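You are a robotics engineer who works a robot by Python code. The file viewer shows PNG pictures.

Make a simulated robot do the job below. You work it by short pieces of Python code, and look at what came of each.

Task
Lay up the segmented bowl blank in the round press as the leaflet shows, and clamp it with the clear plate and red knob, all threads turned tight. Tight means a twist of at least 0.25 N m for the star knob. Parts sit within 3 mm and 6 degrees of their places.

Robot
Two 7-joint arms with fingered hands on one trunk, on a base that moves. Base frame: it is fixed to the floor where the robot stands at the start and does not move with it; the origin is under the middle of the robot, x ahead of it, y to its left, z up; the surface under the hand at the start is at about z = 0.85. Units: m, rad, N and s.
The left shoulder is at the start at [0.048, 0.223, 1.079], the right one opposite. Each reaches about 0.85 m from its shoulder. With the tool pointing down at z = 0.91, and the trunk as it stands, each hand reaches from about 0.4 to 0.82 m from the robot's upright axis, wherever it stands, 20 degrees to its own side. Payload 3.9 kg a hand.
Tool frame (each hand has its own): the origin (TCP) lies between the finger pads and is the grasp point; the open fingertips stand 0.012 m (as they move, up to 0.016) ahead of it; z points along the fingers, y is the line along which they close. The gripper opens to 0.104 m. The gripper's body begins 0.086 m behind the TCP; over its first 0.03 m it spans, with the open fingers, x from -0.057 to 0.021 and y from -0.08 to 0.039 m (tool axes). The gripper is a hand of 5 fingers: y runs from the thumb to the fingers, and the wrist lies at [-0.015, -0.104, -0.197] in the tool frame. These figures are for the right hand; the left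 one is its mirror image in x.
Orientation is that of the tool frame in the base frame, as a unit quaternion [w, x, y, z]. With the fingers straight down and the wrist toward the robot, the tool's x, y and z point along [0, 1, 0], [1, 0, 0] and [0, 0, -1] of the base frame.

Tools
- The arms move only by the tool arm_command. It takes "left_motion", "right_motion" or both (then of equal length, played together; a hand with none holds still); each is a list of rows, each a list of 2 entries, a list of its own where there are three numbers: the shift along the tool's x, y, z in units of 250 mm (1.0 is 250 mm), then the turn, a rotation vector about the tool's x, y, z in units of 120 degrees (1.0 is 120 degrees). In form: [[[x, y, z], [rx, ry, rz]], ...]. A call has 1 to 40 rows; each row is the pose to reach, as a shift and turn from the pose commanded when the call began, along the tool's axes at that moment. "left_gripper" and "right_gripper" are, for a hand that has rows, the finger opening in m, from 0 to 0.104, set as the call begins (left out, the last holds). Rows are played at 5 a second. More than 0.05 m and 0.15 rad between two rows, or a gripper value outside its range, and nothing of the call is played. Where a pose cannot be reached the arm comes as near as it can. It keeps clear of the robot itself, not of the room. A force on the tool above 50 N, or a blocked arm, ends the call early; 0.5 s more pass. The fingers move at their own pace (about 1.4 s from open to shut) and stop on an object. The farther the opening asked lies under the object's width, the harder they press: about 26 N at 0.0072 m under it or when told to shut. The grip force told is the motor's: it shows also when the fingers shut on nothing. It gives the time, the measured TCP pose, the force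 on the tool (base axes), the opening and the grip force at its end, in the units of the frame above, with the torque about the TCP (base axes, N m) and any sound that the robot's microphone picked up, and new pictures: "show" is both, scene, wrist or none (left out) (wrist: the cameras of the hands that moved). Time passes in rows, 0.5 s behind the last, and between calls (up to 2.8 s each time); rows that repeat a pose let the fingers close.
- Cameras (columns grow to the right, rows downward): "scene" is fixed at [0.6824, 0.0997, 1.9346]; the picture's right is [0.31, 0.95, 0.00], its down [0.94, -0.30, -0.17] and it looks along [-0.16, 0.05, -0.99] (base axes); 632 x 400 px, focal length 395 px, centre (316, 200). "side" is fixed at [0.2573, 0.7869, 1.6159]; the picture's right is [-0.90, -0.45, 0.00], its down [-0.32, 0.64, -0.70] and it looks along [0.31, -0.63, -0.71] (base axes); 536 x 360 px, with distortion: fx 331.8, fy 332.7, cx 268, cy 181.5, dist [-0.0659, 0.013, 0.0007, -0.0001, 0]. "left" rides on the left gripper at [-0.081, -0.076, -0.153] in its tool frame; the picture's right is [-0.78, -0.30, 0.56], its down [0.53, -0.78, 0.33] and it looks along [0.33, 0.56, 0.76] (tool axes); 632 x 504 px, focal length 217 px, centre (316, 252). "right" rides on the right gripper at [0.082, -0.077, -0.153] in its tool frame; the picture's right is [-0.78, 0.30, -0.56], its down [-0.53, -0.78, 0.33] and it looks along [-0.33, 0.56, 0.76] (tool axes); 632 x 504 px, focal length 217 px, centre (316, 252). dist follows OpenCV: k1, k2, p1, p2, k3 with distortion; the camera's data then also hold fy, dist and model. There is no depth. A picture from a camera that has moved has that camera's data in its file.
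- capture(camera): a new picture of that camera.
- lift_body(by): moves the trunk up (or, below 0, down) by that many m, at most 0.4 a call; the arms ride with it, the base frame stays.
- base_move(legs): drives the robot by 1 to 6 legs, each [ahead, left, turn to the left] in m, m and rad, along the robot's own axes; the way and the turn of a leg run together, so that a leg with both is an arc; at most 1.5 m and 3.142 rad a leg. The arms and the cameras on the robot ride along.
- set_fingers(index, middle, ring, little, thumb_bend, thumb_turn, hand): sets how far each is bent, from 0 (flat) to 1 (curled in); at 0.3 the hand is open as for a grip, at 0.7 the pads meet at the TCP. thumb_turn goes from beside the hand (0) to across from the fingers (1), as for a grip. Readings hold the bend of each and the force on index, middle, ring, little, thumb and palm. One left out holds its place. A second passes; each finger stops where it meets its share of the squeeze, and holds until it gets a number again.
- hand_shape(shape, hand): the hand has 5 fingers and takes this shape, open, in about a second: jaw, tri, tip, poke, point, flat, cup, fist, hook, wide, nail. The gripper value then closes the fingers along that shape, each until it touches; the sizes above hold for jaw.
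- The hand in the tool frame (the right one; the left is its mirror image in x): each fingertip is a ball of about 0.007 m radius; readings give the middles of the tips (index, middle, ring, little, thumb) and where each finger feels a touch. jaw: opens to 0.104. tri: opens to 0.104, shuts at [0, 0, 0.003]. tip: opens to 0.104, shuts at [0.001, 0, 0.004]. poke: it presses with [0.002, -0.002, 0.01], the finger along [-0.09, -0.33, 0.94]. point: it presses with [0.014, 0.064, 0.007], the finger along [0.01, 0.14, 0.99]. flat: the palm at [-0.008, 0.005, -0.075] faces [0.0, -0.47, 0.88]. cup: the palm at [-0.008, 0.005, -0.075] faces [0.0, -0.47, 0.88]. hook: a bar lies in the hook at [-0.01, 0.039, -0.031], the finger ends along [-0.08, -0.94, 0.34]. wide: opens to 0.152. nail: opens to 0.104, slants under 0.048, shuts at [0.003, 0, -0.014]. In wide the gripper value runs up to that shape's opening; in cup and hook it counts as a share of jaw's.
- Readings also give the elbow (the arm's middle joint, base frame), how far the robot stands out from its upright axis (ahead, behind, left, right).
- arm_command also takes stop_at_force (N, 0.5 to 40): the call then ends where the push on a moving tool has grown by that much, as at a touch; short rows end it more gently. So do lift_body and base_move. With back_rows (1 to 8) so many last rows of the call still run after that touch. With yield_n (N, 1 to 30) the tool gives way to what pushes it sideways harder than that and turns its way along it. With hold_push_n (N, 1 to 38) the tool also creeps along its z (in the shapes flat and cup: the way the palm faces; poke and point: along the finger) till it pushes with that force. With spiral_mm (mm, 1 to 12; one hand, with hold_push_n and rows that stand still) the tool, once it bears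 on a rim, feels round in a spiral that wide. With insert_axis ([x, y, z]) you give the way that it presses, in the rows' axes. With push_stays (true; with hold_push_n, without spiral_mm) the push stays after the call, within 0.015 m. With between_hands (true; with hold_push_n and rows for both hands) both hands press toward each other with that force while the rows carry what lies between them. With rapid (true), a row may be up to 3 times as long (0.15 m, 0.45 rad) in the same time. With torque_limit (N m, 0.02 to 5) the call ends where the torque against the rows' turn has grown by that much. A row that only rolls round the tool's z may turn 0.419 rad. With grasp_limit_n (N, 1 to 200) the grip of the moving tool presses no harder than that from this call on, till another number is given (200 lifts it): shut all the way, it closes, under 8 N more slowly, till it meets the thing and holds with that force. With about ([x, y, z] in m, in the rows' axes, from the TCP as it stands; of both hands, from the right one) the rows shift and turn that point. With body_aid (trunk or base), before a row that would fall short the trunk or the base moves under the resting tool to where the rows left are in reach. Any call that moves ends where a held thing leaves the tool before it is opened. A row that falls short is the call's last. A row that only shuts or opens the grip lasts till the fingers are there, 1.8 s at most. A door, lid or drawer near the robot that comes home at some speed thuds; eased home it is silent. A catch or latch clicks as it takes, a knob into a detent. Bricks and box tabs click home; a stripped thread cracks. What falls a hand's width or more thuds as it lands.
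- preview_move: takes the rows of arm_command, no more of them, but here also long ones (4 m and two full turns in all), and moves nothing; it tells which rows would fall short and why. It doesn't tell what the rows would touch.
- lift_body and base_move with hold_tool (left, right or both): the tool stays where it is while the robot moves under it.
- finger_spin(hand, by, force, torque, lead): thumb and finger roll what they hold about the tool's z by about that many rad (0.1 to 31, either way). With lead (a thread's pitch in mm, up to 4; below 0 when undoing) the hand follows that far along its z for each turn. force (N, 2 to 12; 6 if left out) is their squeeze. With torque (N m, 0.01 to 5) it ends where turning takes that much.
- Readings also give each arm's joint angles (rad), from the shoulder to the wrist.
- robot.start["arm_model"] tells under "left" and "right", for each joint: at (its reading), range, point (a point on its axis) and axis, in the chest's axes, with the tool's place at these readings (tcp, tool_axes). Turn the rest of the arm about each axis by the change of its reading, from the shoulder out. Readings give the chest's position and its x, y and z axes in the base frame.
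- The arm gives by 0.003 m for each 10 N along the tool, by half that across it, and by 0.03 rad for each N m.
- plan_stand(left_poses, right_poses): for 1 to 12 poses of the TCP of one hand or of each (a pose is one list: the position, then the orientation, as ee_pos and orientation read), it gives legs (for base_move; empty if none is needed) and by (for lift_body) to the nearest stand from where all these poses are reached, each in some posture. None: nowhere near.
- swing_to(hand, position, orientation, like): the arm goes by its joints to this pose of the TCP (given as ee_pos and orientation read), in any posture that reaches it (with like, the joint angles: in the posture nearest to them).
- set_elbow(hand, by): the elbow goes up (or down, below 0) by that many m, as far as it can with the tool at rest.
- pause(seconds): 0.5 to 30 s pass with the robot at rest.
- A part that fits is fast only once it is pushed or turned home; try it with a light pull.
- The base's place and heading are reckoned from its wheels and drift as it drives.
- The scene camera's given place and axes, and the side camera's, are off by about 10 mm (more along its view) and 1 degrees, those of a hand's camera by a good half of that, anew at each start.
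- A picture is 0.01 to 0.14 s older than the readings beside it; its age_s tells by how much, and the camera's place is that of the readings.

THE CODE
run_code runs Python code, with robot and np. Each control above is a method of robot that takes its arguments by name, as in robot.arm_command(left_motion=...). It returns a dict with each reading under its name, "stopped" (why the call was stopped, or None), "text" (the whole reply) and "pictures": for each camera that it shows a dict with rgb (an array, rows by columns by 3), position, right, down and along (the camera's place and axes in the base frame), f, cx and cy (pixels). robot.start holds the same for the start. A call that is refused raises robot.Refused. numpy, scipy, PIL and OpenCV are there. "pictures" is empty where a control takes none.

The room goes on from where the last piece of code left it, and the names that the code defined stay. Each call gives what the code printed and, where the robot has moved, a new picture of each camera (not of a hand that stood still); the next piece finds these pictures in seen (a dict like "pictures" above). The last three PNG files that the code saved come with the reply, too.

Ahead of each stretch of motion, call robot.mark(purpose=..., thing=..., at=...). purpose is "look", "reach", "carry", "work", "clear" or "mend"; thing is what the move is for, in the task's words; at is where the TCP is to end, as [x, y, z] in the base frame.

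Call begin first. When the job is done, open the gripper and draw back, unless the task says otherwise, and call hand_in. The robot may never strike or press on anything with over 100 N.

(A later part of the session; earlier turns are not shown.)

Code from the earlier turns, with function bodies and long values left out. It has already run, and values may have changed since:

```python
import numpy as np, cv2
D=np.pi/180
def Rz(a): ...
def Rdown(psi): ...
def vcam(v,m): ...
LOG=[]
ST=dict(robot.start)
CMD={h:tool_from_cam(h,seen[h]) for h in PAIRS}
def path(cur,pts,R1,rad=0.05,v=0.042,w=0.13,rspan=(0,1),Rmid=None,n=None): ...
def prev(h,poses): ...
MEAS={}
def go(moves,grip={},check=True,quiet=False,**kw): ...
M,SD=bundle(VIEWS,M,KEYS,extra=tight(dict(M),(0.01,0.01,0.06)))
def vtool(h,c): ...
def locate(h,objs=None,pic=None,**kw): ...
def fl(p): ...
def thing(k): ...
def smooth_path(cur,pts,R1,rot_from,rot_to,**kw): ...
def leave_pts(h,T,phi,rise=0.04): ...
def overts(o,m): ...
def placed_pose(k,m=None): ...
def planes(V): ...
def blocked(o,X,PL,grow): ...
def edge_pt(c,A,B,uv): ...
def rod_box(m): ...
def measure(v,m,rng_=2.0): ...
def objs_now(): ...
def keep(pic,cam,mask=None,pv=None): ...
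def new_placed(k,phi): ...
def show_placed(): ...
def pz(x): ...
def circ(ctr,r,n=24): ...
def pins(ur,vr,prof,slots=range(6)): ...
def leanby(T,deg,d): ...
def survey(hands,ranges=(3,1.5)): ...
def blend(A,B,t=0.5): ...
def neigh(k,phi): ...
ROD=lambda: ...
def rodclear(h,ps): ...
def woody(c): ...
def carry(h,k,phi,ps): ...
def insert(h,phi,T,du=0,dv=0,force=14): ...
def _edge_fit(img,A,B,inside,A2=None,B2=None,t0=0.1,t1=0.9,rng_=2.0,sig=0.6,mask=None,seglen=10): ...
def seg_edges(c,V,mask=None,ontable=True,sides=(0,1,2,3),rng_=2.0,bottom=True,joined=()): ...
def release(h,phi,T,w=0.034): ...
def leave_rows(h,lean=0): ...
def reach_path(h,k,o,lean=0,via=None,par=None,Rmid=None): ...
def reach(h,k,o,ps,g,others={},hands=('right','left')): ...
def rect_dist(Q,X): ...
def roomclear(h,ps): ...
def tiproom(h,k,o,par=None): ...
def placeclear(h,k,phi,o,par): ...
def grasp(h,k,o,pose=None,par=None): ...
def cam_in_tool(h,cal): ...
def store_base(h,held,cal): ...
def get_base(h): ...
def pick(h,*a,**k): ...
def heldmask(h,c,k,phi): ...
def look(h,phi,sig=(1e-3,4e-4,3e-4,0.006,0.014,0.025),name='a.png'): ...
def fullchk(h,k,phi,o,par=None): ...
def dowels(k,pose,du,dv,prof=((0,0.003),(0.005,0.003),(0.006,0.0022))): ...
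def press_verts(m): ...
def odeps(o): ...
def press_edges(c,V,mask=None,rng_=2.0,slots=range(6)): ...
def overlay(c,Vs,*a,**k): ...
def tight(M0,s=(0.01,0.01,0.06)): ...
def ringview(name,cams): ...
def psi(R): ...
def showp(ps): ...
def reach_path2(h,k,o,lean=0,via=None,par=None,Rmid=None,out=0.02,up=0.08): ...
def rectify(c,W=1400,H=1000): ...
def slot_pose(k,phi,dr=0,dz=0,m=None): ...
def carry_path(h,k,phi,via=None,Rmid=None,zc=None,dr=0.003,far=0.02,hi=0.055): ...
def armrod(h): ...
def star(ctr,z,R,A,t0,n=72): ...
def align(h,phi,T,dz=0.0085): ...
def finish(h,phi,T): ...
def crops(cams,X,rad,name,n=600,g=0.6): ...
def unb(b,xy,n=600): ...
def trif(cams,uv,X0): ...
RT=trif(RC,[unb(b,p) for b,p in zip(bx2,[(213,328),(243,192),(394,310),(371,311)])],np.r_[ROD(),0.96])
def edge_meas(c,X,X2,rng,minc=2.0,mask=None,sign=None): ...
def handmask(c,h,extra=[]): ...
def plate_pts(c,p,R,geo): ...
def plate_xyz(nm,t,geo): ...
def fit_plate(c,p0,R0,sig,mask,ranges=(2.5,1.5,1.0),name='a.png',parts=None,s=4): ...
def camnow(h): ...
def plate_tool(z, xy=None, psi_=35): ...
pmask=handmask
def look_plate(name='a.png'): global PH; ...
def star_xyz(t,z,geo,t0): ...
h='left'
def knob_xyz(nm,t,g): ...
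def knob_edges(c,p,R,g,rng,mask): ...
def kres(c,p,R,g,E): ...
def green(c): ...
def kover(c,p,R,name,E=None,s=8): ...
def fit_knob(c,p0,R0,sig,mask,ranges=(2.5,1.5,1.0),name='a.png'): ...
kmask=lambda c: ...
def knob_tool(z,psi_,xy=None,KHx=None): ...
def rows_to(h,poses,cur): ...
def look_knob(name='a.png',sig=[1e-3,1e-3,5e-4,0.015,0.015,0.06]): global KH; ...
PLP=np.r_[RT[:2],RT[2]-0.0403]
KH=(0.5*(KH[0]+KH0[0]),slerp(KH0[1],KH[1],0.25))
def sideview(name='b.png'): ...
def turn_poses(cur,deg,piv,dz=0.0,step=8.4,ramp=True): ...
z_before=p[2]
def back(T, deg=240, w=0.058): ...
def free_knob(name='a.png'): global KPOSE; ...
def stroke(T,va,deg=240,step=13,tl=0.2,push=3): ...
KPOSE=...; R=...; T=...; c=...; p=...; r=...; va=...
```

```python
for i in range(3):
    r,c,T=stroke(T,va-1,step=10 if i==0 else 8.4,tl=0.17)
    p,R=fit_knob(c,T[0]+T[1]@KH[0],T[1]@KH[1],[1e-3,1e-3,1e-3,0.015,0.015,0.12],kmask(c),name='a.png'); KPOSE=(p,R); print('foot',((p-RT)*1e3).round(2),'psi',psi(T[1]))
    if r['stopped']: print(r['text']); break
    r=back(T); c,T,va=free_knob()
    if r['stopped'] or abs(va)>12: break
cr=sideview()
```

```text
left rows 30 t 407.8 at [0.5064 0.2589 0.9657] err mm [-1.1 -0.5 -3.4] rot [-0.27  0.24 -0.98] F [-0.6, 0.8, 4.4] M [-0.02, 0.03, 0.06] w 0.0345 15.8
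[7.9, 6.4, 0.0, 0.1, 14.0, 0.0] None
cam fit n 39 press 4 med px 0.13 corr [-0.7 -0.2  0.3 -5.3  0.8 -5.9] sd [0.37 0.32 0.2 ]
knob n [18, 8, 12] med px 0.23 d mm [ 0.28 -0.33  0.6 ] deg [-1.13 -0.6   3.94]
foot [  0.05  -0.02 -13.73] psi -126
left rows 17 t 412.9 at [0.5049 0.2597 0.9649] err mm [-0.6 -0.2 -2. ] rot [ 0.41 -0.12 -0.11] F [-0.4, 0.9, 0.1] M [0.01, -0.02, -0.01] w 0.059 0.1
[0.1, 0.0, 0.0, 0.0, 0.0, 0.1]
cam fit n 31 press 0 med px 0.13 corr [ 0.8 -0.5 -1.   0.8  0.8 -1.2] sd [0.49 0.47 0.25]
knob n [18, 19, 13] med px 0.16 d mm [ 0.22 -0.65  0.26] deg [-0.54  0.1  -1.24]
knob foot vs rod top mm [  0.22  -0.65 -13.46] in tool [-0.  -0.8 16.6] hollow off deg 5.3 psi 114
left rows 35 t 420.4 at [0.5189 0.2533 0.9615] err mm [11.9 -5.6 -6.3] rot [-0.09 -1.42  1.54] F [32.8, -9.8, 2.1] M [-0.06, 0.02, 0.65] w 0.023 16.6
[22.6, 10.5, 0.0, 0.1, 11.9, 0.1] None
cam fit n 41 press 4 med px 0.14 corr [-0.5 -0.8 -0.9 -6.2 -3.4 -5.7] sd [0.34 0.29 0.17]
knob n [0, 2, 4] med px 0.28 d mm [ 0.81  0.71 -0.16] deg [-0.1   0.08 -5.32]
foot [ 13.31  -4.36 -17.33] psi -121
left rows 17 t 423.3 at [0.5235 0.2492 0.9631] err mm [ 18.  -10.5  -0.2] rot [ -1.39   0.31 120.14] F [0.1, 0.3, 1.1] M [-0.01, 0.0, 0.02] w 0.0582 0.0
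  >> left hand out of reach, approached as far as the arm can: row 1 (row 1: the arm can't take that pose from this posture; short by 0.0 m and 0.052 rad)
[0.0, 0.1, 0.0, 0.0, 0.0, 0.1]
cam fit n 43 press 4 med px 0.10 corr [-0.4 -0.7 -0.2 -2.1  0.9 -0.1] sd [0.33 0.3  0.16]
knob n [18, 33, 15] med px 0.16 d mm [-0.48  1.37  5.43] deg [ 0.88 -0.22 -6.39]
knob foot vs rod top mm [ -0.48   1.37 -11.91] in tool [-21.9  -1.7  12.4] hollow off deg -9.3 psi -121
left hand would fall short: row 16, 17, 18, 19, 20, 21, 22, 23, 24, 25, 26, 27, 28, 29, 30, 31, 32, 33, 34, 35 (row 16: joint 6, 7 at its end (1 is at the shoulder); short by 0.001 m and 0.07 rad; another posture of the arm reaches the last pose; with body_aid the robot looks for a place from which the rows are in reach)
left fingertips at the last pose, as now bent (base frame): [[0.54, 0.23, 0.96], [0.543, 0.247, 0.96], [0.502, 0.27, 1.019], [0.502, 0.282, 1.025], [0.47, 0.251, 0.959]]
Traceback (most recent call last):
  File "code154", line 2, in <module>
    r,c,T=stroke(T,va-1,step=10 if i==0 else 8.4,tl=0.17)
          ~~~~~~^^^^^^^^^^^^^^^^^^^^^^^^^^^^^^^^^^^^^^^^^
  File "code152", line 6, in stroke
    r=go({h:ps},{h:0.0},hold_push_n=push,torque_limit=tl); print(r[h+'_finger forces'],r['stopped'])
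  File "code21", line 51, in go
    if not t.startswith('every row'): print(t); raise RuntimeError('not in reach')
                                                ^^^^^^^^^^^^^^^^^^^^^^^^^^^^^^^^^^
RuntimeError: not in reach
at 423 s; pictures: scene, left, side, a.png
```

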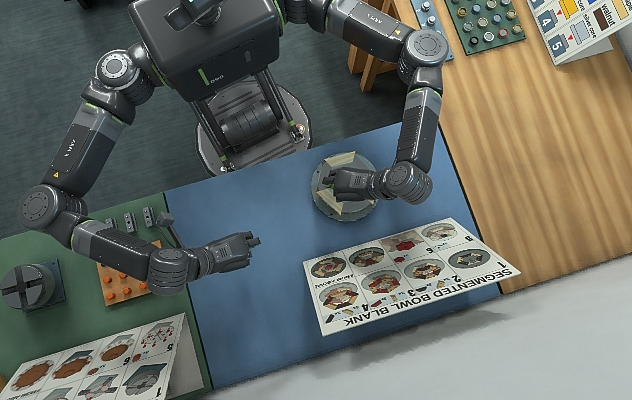

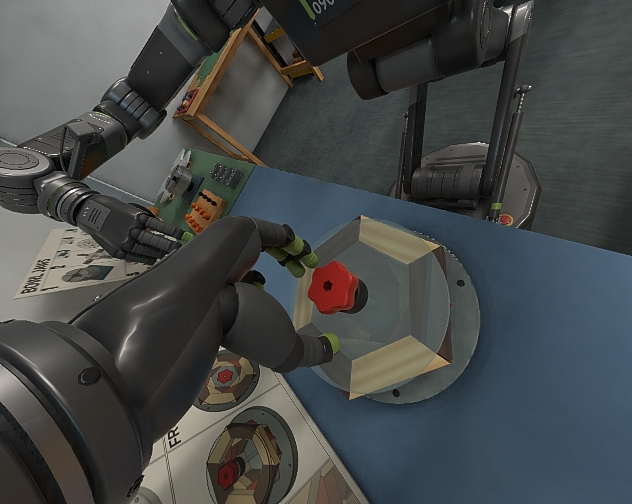

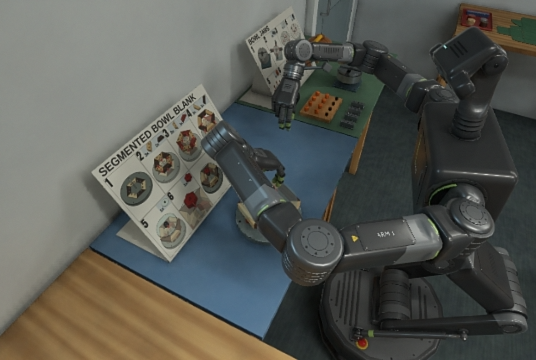

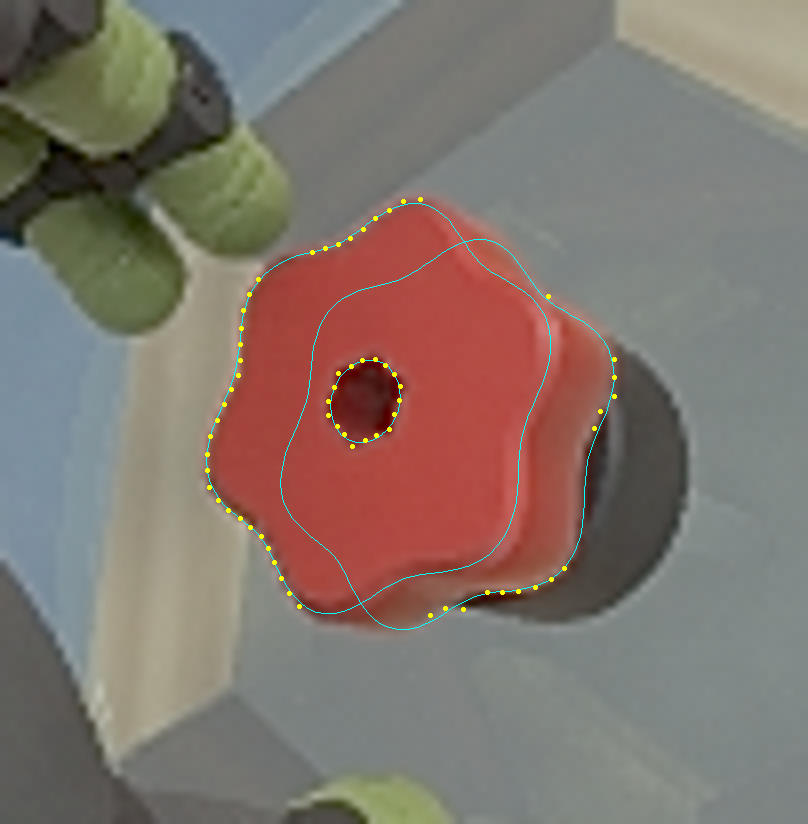

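```python
print(r['text']); print([k for k in ST.keys()])
c,v=locate(h,objs_now()); T=vtool(h,c)
for z in (-0.0135,-0.0145):
    p,R=fit_knob(c,RT+[0,0,z],KPOSE[1],[3e-4,3e-4,2e-3,0.008,0.008,0.1],kmask(c),name='a.png'); print((p-RT)*1e3, np.degrees(np.arctan2(R[1,0],R[0,0])))
cr=sideview()
```

```text
time_s: 423.3
left_ee_pos: [0.5241, 0.2484, 0.9627]
left_orientation: [0.01, 0.963, -0.268, 0.02]
left_ft_force: [0.1, 0.3, 1.1]
left_moment: [-0.01, 0.0, 0.02]
left_grip_width: 0.0582
left_gripper_force: 0.0
left_shape: tri
left_bend: [0.48, 0.48, 0.95, 0.97, 0.47, 0.99]
left_finger forces: [0.0, 0.1, 0.0, 0.0, 0.0, 0.1]
left_fingertips: [[-0.0089, 0.0358, 0.0037], [0.0077, 0.0362, 0.004], [0.025, -0.0073, -0.0553], [0.0375, -0.0081, -0.0625], [0.0003, -0.0365, 0.0032]]
left_joint angles: [1.82, 0.552, -1.477, 1.293, 2.276, -1.669, -1.487]
left_elbow: [0.3153, 0.4744, 1.1077]
left hand out of reach, approached as far as the arm can: row 1 (row 1: the arm can't take that pose from this posture; short by 0.0 m and 0.052 rad)
right_ee_pos: [0.5848, -0.0525, 0.9609]
right_orientation: [0.001, -0.043, 0.999, 0.002]
right_ft_force: [-0.5, 0.3, 0.5]
right_moment: [-0.02, 0.0, 0.0]
right_grip_width: 0.0462
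right_gripper_force: 0.1
right_shape: tri
right_bend: [0.52, 0.52, 0.95, 0.96, 0.52, 1.0]
right_finger forces: [0.1, 0.0, 0.1, 0.0, 0.0, 0.0]
right_fingertips: [[0.0093, 0.0296, 0.0035], [-0.009, 0.0297, 0.0042], [-0.0247, -0.007, -0.0562], [-0.0366, -0.0077, -0.0623], [0.001, -0.031, 0.0026]]
right_joint angles: [1.765, 0.934, -1.382, 1.639, 2.056, -1.314, -0.75]
right_elbow: [0.4087, -0.3764, 1.0909]
left joints allow a turn about the tool's z of: [1.571, -4.712]
trunk travel left (down, up): [-0.196, 0.196]
robot x, y, heading: [0.0603, 0.039, 0.199]
stands out: [0.633, 0.416, 0.448, 0.547]
chest position: [0.074, 0.0388, 1.0789]
chest axes: [[0.9705, 0.1968, -0.1393], [-0.1987, 0.9801, 0.0005], [0.1366, 0.0272, 0.9903]]
['stopped', 'text', 'time_s', 'left_ee_pos', 'left_orientation', 'left_ft_force', 'left_moment', 'left_grip_width', 'left_gripper_force', 'left_shape', 'left_bend', 'left_finger forces', 'left_fingertips', 'left_joint angles', 'left_elbow', 'right_ee_pos', 'right_orientation', 'right_ft_force', 'right_moment', 'right_grip_width', 'right_gripper_force', 'right_shape', 'right_bend', 'right_finger forces', 'right_fingertips', 'right_joint angles', 'right_elbow', 'trunk travel left (down, up)', 'robot x, y, heading', 'stands out', 'chest position', 'chest axes', 'pictures', 'arm_model', "right joints allow a turn about the tool's z of", 'right_touch', 'stopped in row 7 (right hand)', 'left_mean force', 'right_mean force', 'stopped in row 13 (right hand)', 'stopped in row 6 (right hand)', "left joints allow a turn about the tool's z of", 'left_touch', 'stopped in row 13 (left hand)', 'left hand out of reach, approached as far as the arm can']
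cam fit n 38 press 4 med px 0.12 corr [-0.4 -0.7 -0.1 -2.   1.2 -0.3] sd [0.33 0.29 0.18]
knob n [18, 33, 15] med px 0.17 d mm [-0.45  1.48  1.55] deg [ 0.25 -0.12  0.14]
[ -0.4524   1.4753 -11.9505] -160.2477697622893
knob n [18, 33, 15] med px 0.17 d mm [-0.45  1.47  2.54] deg [ 0.25 -0.13  0.14]
[ -0.4491   1.4694 -11.9577] -160.24840477430362
cam fit n 35 press 2 med px 0.17 corr [ 0.2  0.2 -0.9  1.2 -0.7 -2.7] sd [0.73 0.69 0.78]
at 423 s; pictures: a.png, b.png
```

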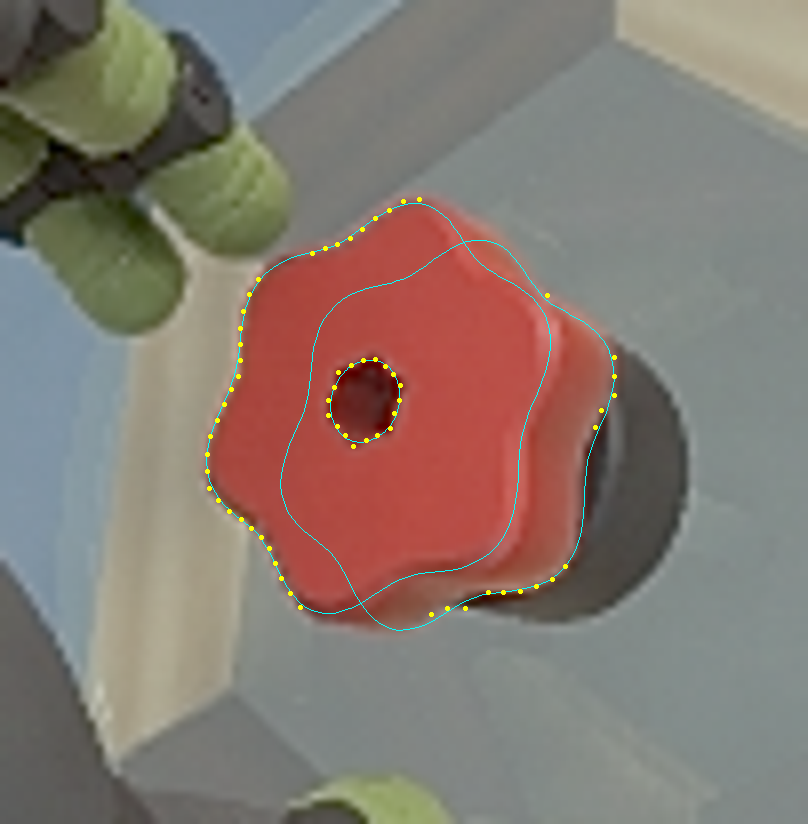

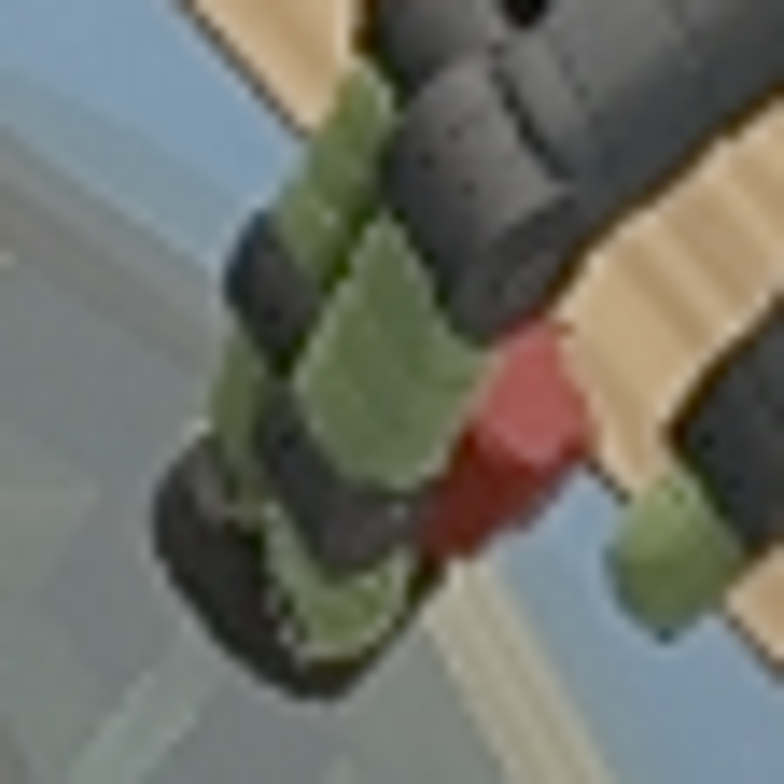

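```python
p,R=fit_knob(c,RT+[0,0,-0.014],KPOSE[1],[3e-5,3e-5,2e-3,0.002,0.002,0.1],kmask(c),name='a.png'); print((p-RT)*1e3); KPOSE=(p,R)
pm=green(c)|pmask(c,h,[[(0,330),(220,215),(262,215),(322,258),(360,262),(366,290),(340,312),(345,350),(300,375),(100,504),(0,504)]])
pp,Rp=fit_plate(c,PLP,np.eye(3),[1e-3,1e-3,1e-3,0.01,0.01],pm,parts=('hubbase','rimtop','rimbot'),name='b.png'); print((pp-RT)*1e3)
overlay(c,[overts('p%d'%k,M) for k in (16,9,10,6,12,2)],(280,205,490,410),5,'c.png')
```

```text
knob n [18, 32, 14] med px 0.19 d mm [-0.02  0.01  0.24] deg [-0.08 -0.13  0.05]
[ -0.0202   0.013  -13.7553]
  hubbase 16 mean -0.10 sd 0.08;  rimtop 35 mean -0.03 sd 0.23;  rimbot 15 mean 0.10 sd 0.16;
plate d mm [-0.14  0.26  0.01] tilt [0.38 0.14]
[ -0.1386   0.2632 -40.2873]
at 423 s; pictures: a.png, b.png, c.png
```

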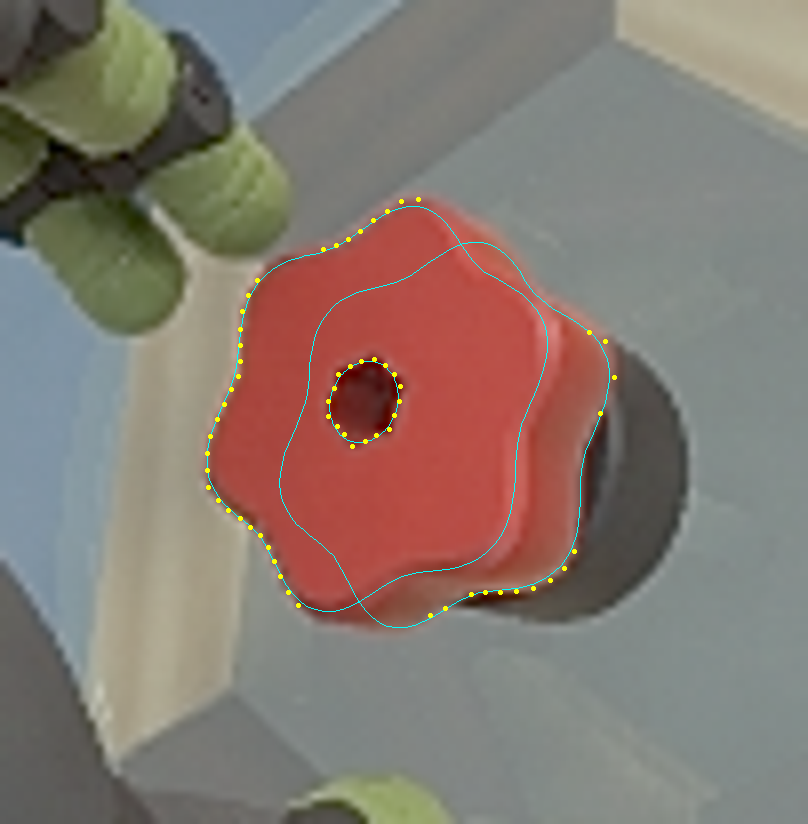

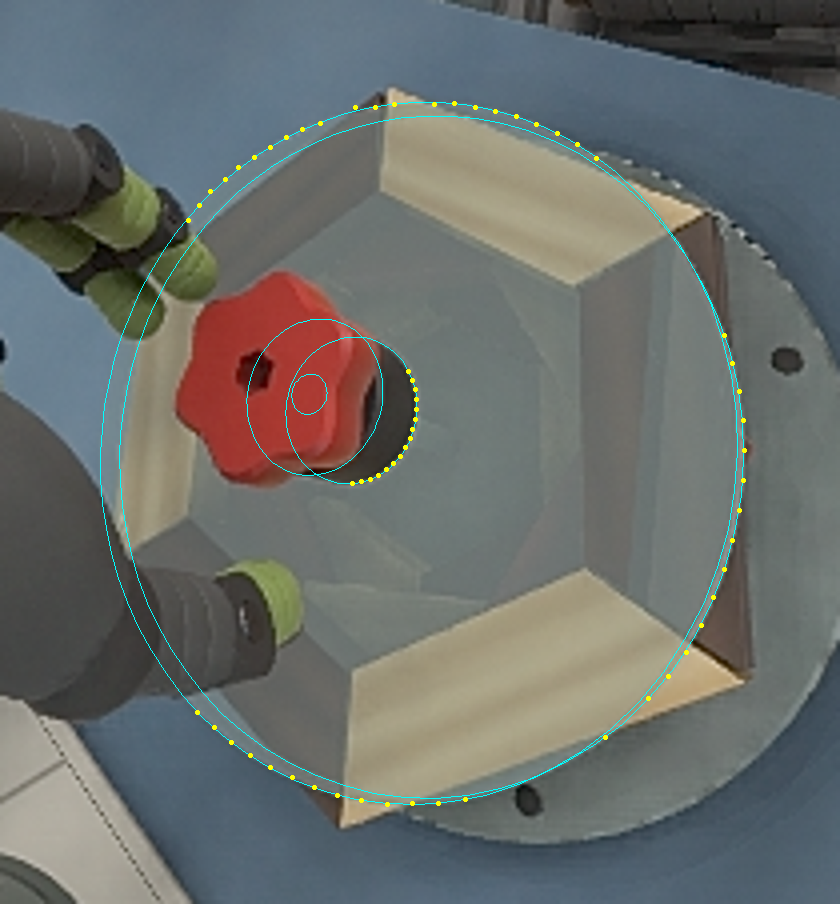

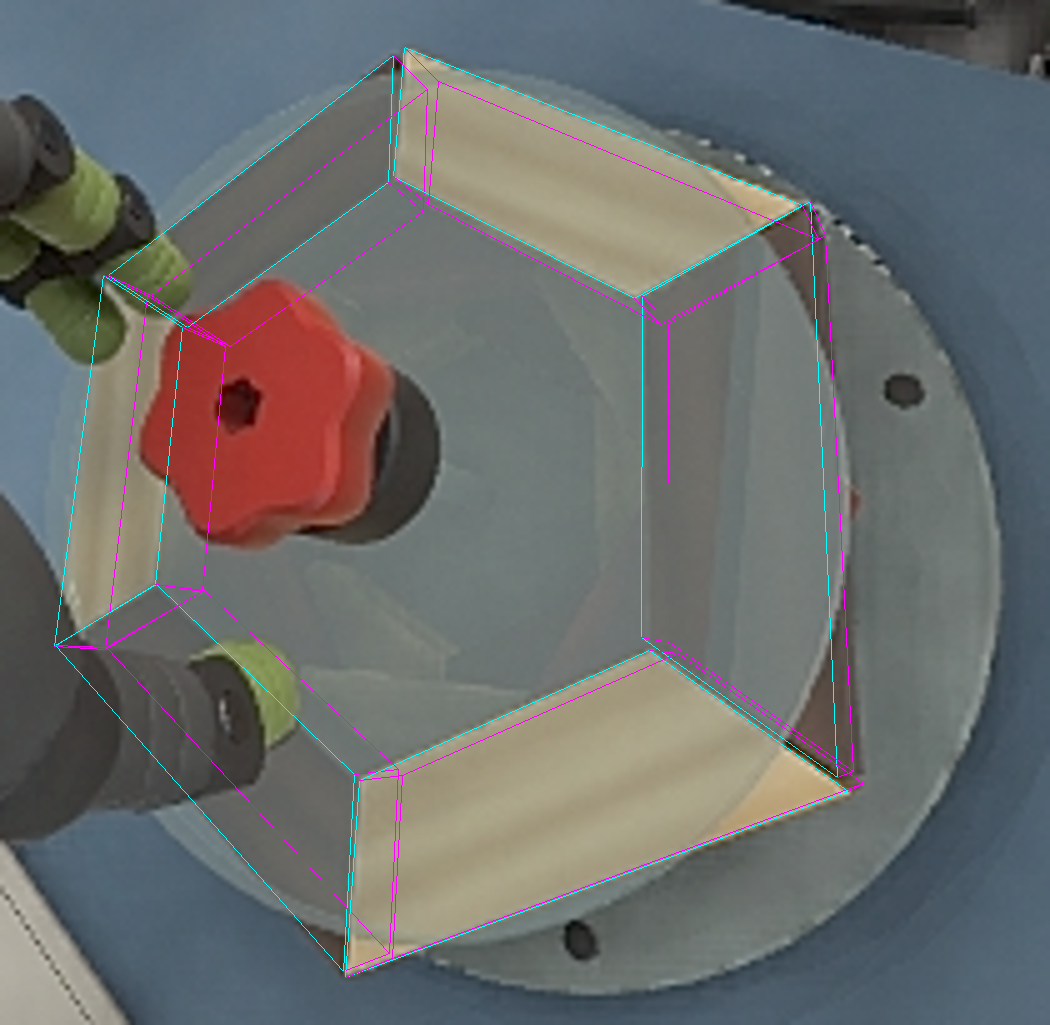

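```python
print(LOG[-2]['text'])
import collections
print(collections.Counter(l.split(':')[0] for L_ in LOG[-40:] for l in L_['text'].split('\n') if not l.startswith(('left_','right_'))))
print([(L_['time_s'],L_['left_moment']) for L_ in LOG[-18:]])
```

```text
time_s: 420.4
left_ee_pos: [0.5196, 0.2528, 0.9623]
left_orientation: [0.004, 0.962, -0.273, 0.01]
left_ft_force: [32.8, -9.8, 2.1]
left_moment: [-0.06, 0.02, 0.65]
left_grip_width: 0.023
left_gripper_force: 16.6
left_shape: tri
left_bend: [0.57, 0.73, 1.0, 1.0, 0.6, 1.0]
left_finger forces: [22.6, 10.5, 0.0, 0.1, 11.9, 0.1]
left_fingertips: [[-0.005, 0.0245, 0.0045], [0.0104, 0.003, -0.0022], [0.0251, -0.0043, -0.0647], [0.0368, -0.0067, -0.0708], [-0.0006, -0.0204, 0.0024]]
left_touch: [[-0.0073, 0.0209, 0.0043], [0.0062, 0.0051, -0.0025], -, -, [-0.0033, -0.0148, 0.0018]]
left_joint angles: [1.833, 0.576, -1.487, 1.325, 2.288, -1.679, -1.48]
left_elbow: [0.3102, 0.4793, 1.1131]
right_ee_pos: [0.5872, -0.0548, 0.9593]
right_orientation: [0.0, -0.043, 0.999, 0.002]
right_ft_force: [-0.6, -0.1, -0.3]
right_moment: [0.02, 0.03, -0.03]
right_grip_width: 0.0462
right_gripper_force: 0.1
right_shape: tri
right_bend: [0.52, 0.52, 0.95, 0.96, 0.52, 1.0]
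right_finger forces: [0.0, 0.0, 0.0, 0.0, 0.1, 0.0]
right_fingertips: [[0.0093, 0.0296, 0.0035], [-0.009, 0.0297, 0.0042], [-0.0247, -0.007, -0.0562], [-0.0366, -0.0077, -0.0623], [0.001, -0.031, 0.0026]]
right_joint angles: [1.77, 0.939, -1.381, 1.656, 2.053, -1.311, -0.738]
right_elbow: [0.4103, -0.3776, 1.0922]
left joints allow a turn about the tool's z of: [1.571, -4.712]
trunk travel left (down, up): [-0.196, 0.195]
robot x, y, heading: [0.0604, 0.0388, 0.198]
stands out: [0.633, 0.413, 0.451, 0.552]
chest position: [0.0802, 0.0371, 1.0789]
chest axes: [[0.9698, 0.1965, -0.1446], [-0.1981, 0.9802, 0.0037], [0.1425, 0.0251, 0.9895]]
Counter({'time_s': 40, 'trunk travel left (down, up)': 40, 'robot x, y, heading': 40, 'stands out': 40, 'chest position': 40, 'chest axes': 40, "right joints allow a turn about the tool's z of": 22, "left joints allow a turn about the tool's z of": 19, 'stopped in row 13 (left hand)': 1, 'left hand out of reach, approached as far as the arm can': 1})
[(338.0, [0.0, 0.03, 0.01]), (339.6, [-0.02, -0.04, -0.02]), (342.9, [0.02, -0.01, 0.02]), (346.1, [-0.04, 0.0, -0.01]), (352.9, [0.03, -0.06, 0.05]), (358.4, [-0.01, -0.02, 0.01]), (363.8, [0.01, 0.02, 0.01]), (368.9, [0.02, 0.02, 0.01]), (374.3, [-0.01, 0.06, 0.04]), (379.9, [-0.01, -0.02, -0.01]), (385.4, [-0.06, 0.05, 0.08]), (390.9, [0.0, 0.01, 0.01]), (396.2, [-0.06, 0.02, 0.07]), (401.4, [0.04, -0.03, -0.02]), (407.8, [-0.02, 0.03, 0.06]), (412.9, [0.01, -0.02, -0.01]), (420.4, [-0.06, 0.02, 0.65]), (423.3, [-0.01, 0.0, 0.02])]
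at 423 s; pictures: none, as the robot has not moved
```

```python
pv=robot.preview_move(left_motion=[[[0,0,0],[0,0,0]]]); print(pv['text'])
print((np.array(ST['left_fingertips'])@T[1].T+T[0]).round(4)); print((np.array(ST['left_fingertips'])@MEAS[h][1].T+MEAS[h][0]).round(4))
print('tilt',(T[1][:,2]/D).round(2),psi(T[1]),np.degrees(np.arctan2(KPOSE[1][1,0],KPOSE[1][0,0]))+30)
```

```text
every row is in reach
left fingertips at the last pose, as now bent (base frame): [[0.481, 0.232, 0.955], [0.496, 0.223, 0.956], [0.53, 0.253, 1.016], [0.541, 0.248, 1.023], [0.526, 0.29, 0.956]]
[[0.4974 0.223  0.9595]
 [0.5114 0.2141 0.9599]
 [0.5466 0.244  1.0197]
 [0.5575 0.2384 1.0274]
 [0.5425 0.2802 0.9601]]
[[0.4975 0.2231 0.9593]
 [0.5115 0.2142 0.9597]
 [0.5468 0.2441 1.0194]
 [0.5577 0.2386 1.0271]
 [0.5427 0.2802 0.9597]]
tilt [  1.91  -1.49 -57.24] -121 -130.33483441046806
at 423 s; pictures: scene, side
```

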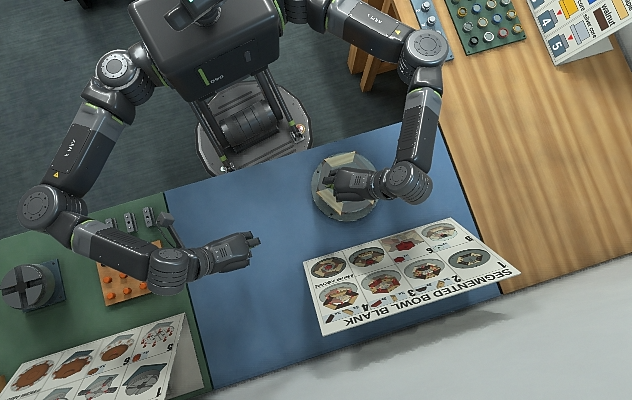

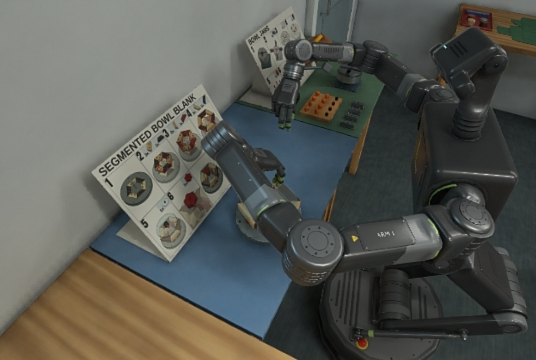

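```python
CMD[h]=(T[0]+np.array([-0.0164,0.0093,-0.0042]),T[1])
KPOSE=(RT+[0,0,-0.0143],KPOSE[1])
R1=Rdown(-131*D); p1=KPOSE[0]+[0,0,0.018]-R1@[-0.0008,0,0]
ps=path(CMD[h],[p1],R1,v=0.004,w=0.07,n=4); ps+=[ps[-1]]
robot.mark(purpose='mend',thing='red star knob',at=fl(p1))
r=go({h:ps},stop_at_force=5); print([l for l in r['text'].split('\n') if not l.startswith(('left_','right_'))][:4],r['left_finger forces'])
c,T,va=free_knob()
```

```text
left rows 6 t 424.8 at [0.5069 0.2607 0.9655] err mm [-0.   0.9 -0.3] rot [-0.38 -0.03  0.07] F [-0.2, 0.1, -0.9] M [0.01, 0.02, 0.02] w 0.0582 0.1
['time_s: 424.8', "left joints allow a turn about the tool's z of: [1.396, -4.712]", 'trunk travel left (down, up): [-0.196, 0.196]', 'robot x, y, heading: [0.0603, 0.0389, 0.199]'] [0.0, 0.0, 0.0, 0.0, 0.1, 0.0]
cam fit n 38 press 4 med px 0.13 corr [-1.9 -0.3  0.3 -0.1  1.1  0.9] sd [0.4  0.34 0.23]
knob n [17, 21, 14] med px 0.17 d mm [-0.58  0.79  1.5 ] deg [ 0.62  0.07 -1.43]
knob foot vs rod top mm [ -0.58   0.79 -12.8 ] in tool [-2.5 -0.5 17.1] hollow off deg -0.8 psi -131
at 425 s; pictures: scene, left, side, a.png
```

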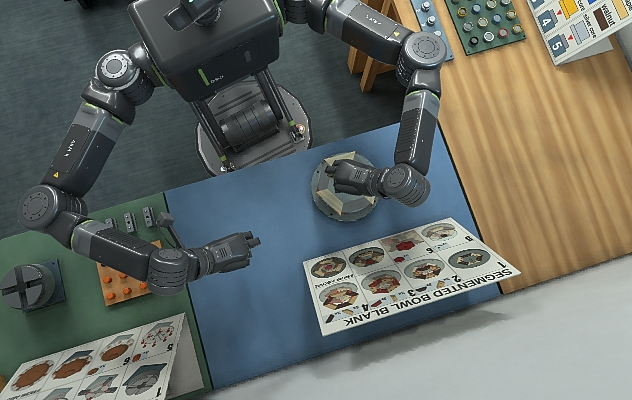

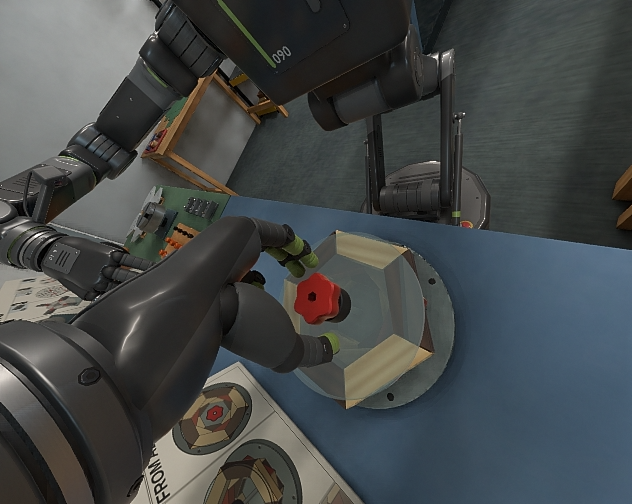

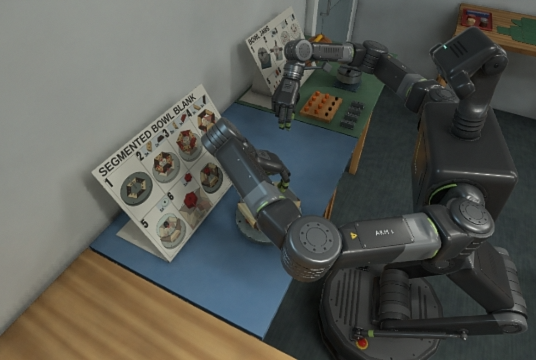

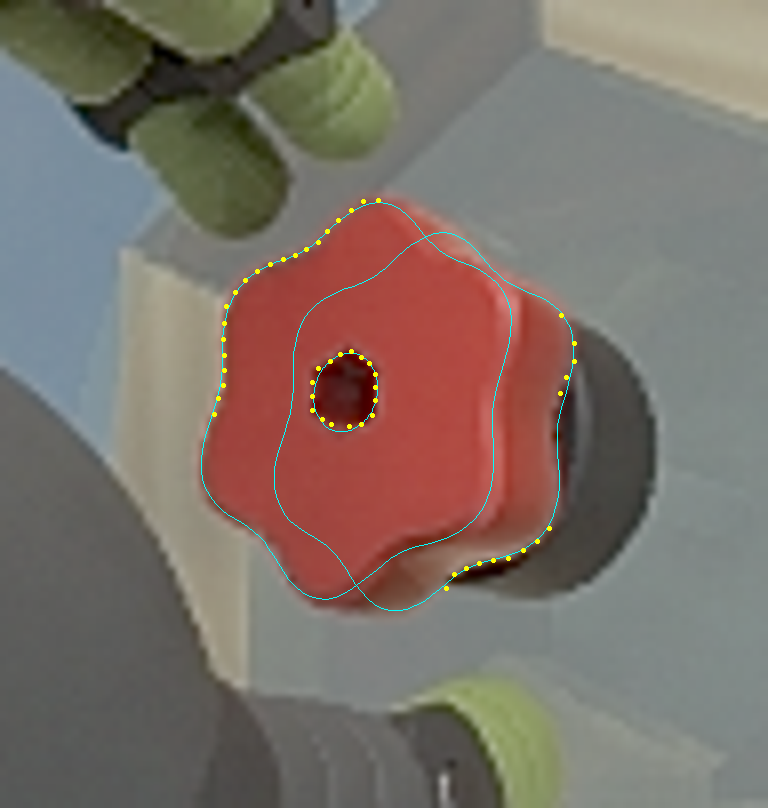

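```python
KA0=np.degrees(np.arctan2(KPOSE[1][1,0],KPOSE[1][0,0]))
robot.mark(purpose='work',thing='red star knob',at=fl(T[0]))
c0=CMD[h]; q=T[1].T@(RT-T[0]); sh=T[1]@np.r_[(q[:2]-[-0.001,-0.0003])*0.7,0]; sh[2]=0
r=go({h:[(c0[0]+sh,c0[1])]*5},{h:0.0},grasp_limit_n=20); print(r['left_finger forces'])
ps=turn_poses(CMD[h],-10,np.array([-0.0012,-0.0004,0.018]),step=1.25,ramp=False); ps+=[ps[-1]]
r=go({h:ps},torque_limit=0.35); print(r['left_finger forces'],r['left_touch'])
c,v=locate(h,objs_now()); T=vtool(h,c)
Mz=r['left_moment'][2]-np.cross(RT-T[0],r['left_ft_force'])[2]; print('torque about the rod',round(Mz,3),'psi',np.degrees(np.arctan2(T[1][1,1],T[1][0,1])))
p,R=fit_knob(c,RT+[0,0,-0.014],KPOSE[1],[3e-4,3e-4,2e-3,0.008,0.008,0.1],kmask(c),name='a.png'); print('knob turned',np.degrees(np.arctan2(R[1,0],R[0,0]))-KA0)
```

```text
left rows 5 t 427.2 at [0.5066 0.2603 0.9654] err mm [-0.1  0.4 -0.5] rot [-0.37 -0.03 -0.02] F [-1.0, -2.0, 0.4] M [-0.02, 0.02, -0.07] w 0.0323 19.8
  >> left_mean force: [-1.76, -1.34, -0.2]
  >> right_mean force: [0.0, 0.26, 0.12]
[9.7, 9.8, 0.0, 0.0, 16.9, 0.0]
left rows 9 t 429.9 at [0.5056 0.2586 0.9665] err mm [-0.8 -1.2  0.7] rot [-0.17  0.03  0.76] F [-1.0, -3.0, -0.7] M [-0.05, -0.03, 0.33] w 0.0317 20.2
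[10.7, 11.2, 0.0, 0.0, 16.9, 0.1] [[-0.0077, 0.0205, 0.0046], [0.0086, 0.0177, 0.0044], None, None, [-0.0028, -0.02, 0.0027]]
cam fit n 36 press 4 med px 0.13 corr [-1.   1.3 -0.5 -1.3  1.6 -1.1] sd [0.4  0.34 0.22]
torque about the rod 0.325 psi -140.17991918882717
knob n [18, 9, 12] med px 0.22 d mm [-0.18  0.34  0.76] deg [-0.38 -0.33  0.59]
knob turned 0.5870045485420405
at 430 s; pictures: scene, left, side, a.png
```

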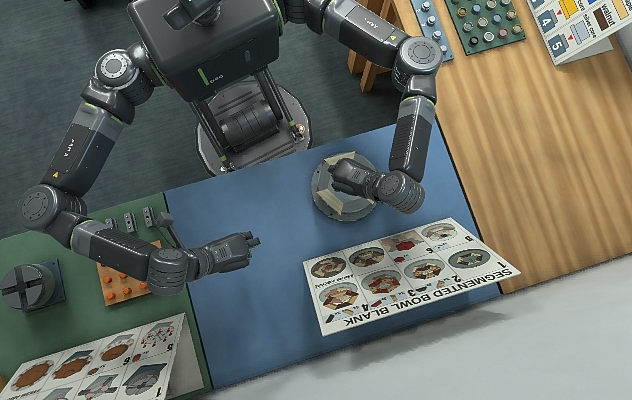

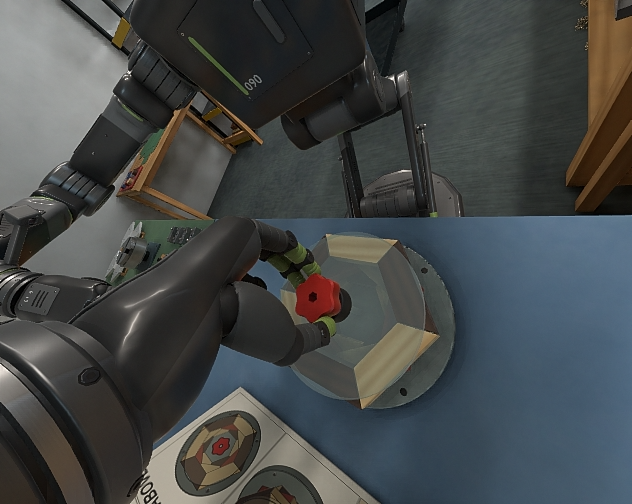

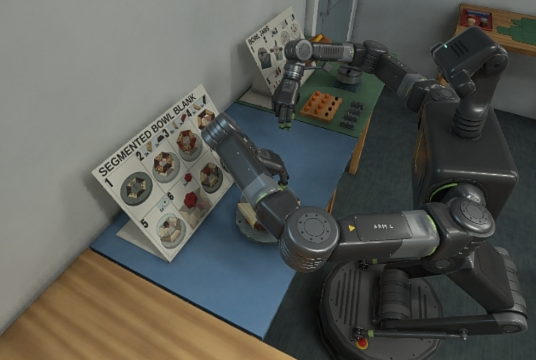

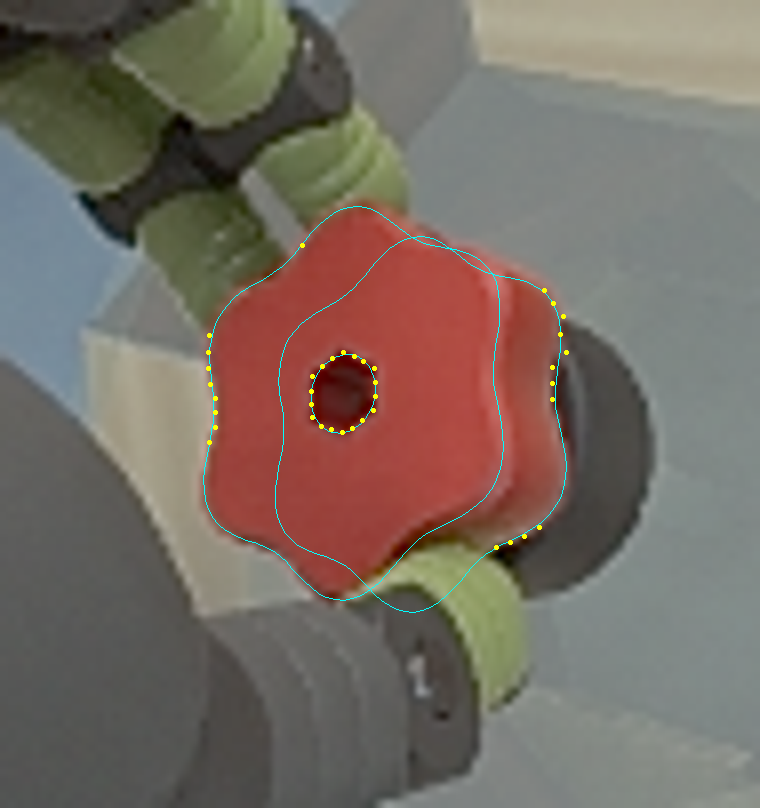

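```python
END=(np.array([0.50,0.47,1.02]),Rdown(-85*D))
robot.mark(purpose='clear',thing='red star knob',at=fl(END[0]))
c0=CMD[h]
r=go({h:[c0,c0]},{h:0.058},quiet=True); print('open',r['left_grip_width'],r['left_finger forces'],r['left_moment'])
assert max(r['left_finger forces'])<0.5
c,T,va=free_knob()
ps=[(c0[0]+[0,0,0.004],c0[1])]; ps+=smooth_path(ps[0],[c0[0]+[0,0,0.06],END[0]],END[1],0.05,0,rad=0.03)
print(roomclear(h,ps),prev(h,ps))
r=go({h:ps})
```

```text
>> left_mean force: [-0.09, -1.07, -0.86]
  >> right_mean force: [-0.12, 0.09, 0.09]
open 0.0585 [0.1, 0.0, 0.0, 0.1, 0.0, 0.0] [0.04, -0.02, -0.01]
cam fit n 41 press 4 med px 0.13 corr [-0.5 -0.2  0.3 -0.4  2.  -3.2] sd [0.4  0.35 0.22]
knob n [18, 21, 17] med px 0.17 d mm [-0.18  0.26 -0.63] deg [ 0.91 -0.1   0.33]
knob foot vs rod top mm [ -0.18   0.26 -13.43] in tool [-1.3 -0.4 19. ] hollow off deg 9.6 psi -141
[157. 502. 255.] every row is in reach
left rows 12 t 435.0 at [0.5004 0.4702 1.0185] err mm [ 0.4  0.2 -1.5] rot [-0.11 -0.   -0.07] F [1.1, 0.6, -0.1] M [0.02, 0.0, 0.0] w 0.0585 0.1
at 435 s; pictures: scene, left, side, a.png
```

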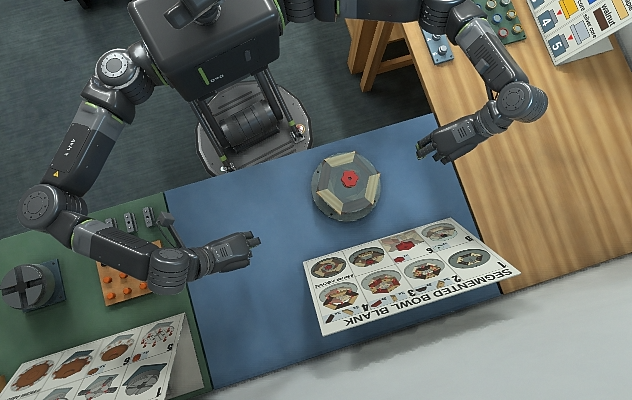

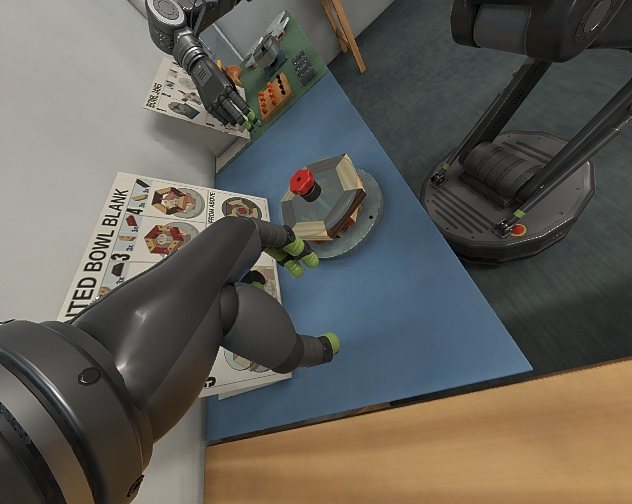

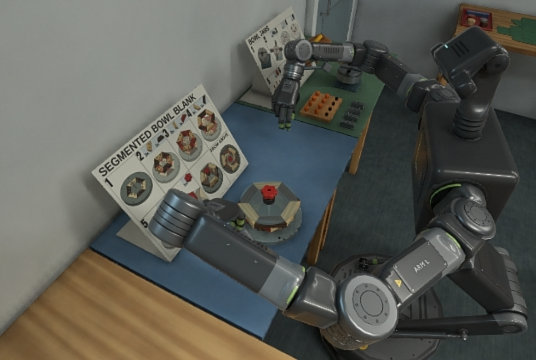

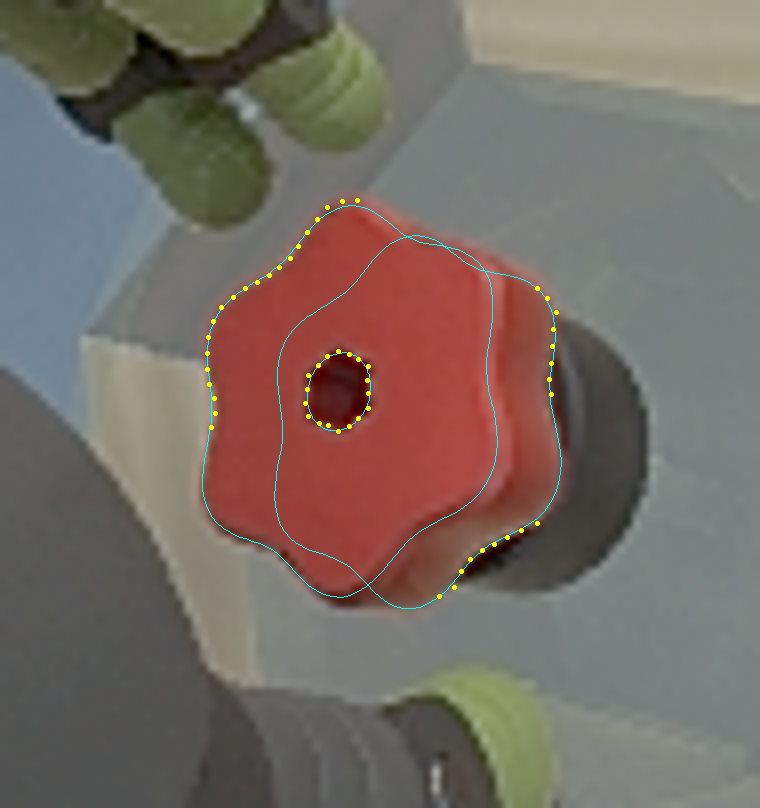

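```python
vs=survey(['left','right'])
cams=[vcam(w,M) for w in vs]
b_=crops(cams,np.r_[RT[:2],0.915],0.115,'b.png',n=700,g=0.75)
cr=sideview('a.png')
```

```text
n 6485 median px 0.099 rms 0.226
placed #8 at 240: u 0.0 v 0.1 z 0.3 mm yaw 1.5 deg sd [0.  0.1 0.1]
placed #11 at 180: u -0.2 v 0.5 z 0.1 mm yaw 1.5 deg sd [0.  0.1 0.1]
placed #3 at 0: u -0.1 v -0.2 z 0.2 mm yaw 0.3 deg sd [0.1 0.1 0.1]
placed #14 at 60: u 0.1 v 0.2 z 0.2 mm yaw 0.1 deg sd [0.1 0.1 0.1]
placed #17 at 300: u -0.0 v 0.0 z -0.1 mm yaw 0.0 deg sd [0.1 0.2 0.1]
placed #5 at 120: u 0.2 v 0.0 z 0.2 mm yaw 0.5 deg sd [0.1 0.2 0.1]
placed #13 at 210: u 0.2 v -0.8 z 0.9 mm yaw 1.1 deg sd [0.1 0.1 0.1]
placed #15 at 270: u 0.1 v 0.2 z 0.9 mm yaw 1.0 deg sd [0.1 0.1 0.1]
placed #18 at 90: u 0.3 v 1.0 z 0.9 mm yaw -0.9 deg sd [0.1 0.1 0.1]
placed #4 at 150: u -0.2 v 0.1 z 0.9 mm yaw 0.2 deg sd [0.1 0.1 0.1]
placed #7 at 330: u -0.2 v -0.1 z 0.6 mm yaw -0.2 deg sd [0.2 0.2 0.1]
placed #1 at 30: u -0.6 v 0.2 z 0.8 mm yaw 0.0 deg sd [0.1 0.1 0.1]
placed #16 at 300: u 0.1 v 0.0 z 0.9 mm yaw 0.5 deg sd [0.1 0.1 0.1]
placed #9 at 120: u 0.1 v -0.1 z 1.1 mm yaw -1.3 deg sd [0.1 0.1 0.1]
placed #10 at 0: u -0.8 v -0.1 z 1.1 mm yaw -0.1 deg sd [0.1 0.2 0.1]
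placed #6 at 240: u -0.4 v -0.2 z 0.8 mm yaw 0.7 deg sd [0.1 0.1 0.1]
placed #12 at 180: u 0.3 v -0.7 z 1.2 mm yaw -2.3 deg sd [0.1 0.1 0.2]
placed #2 at 60: u 0.7 v 0.1 z 1.1 mm yaw -0.6 deg sd [0.2 0.4 0.4]
[(251, 132, 383, 264), (276, 70, 390, 184), (301, 136, 393, 228), (225, 160, 311, 246)]
cam fit n 36 press 2 med px 0.14 corr [ 0.6  0.7 -0.5 -0.9  0.  -1.8] sd [0.72 0.68 0.77]
at 435 s; pictures: c.png, b.png, a.png
```

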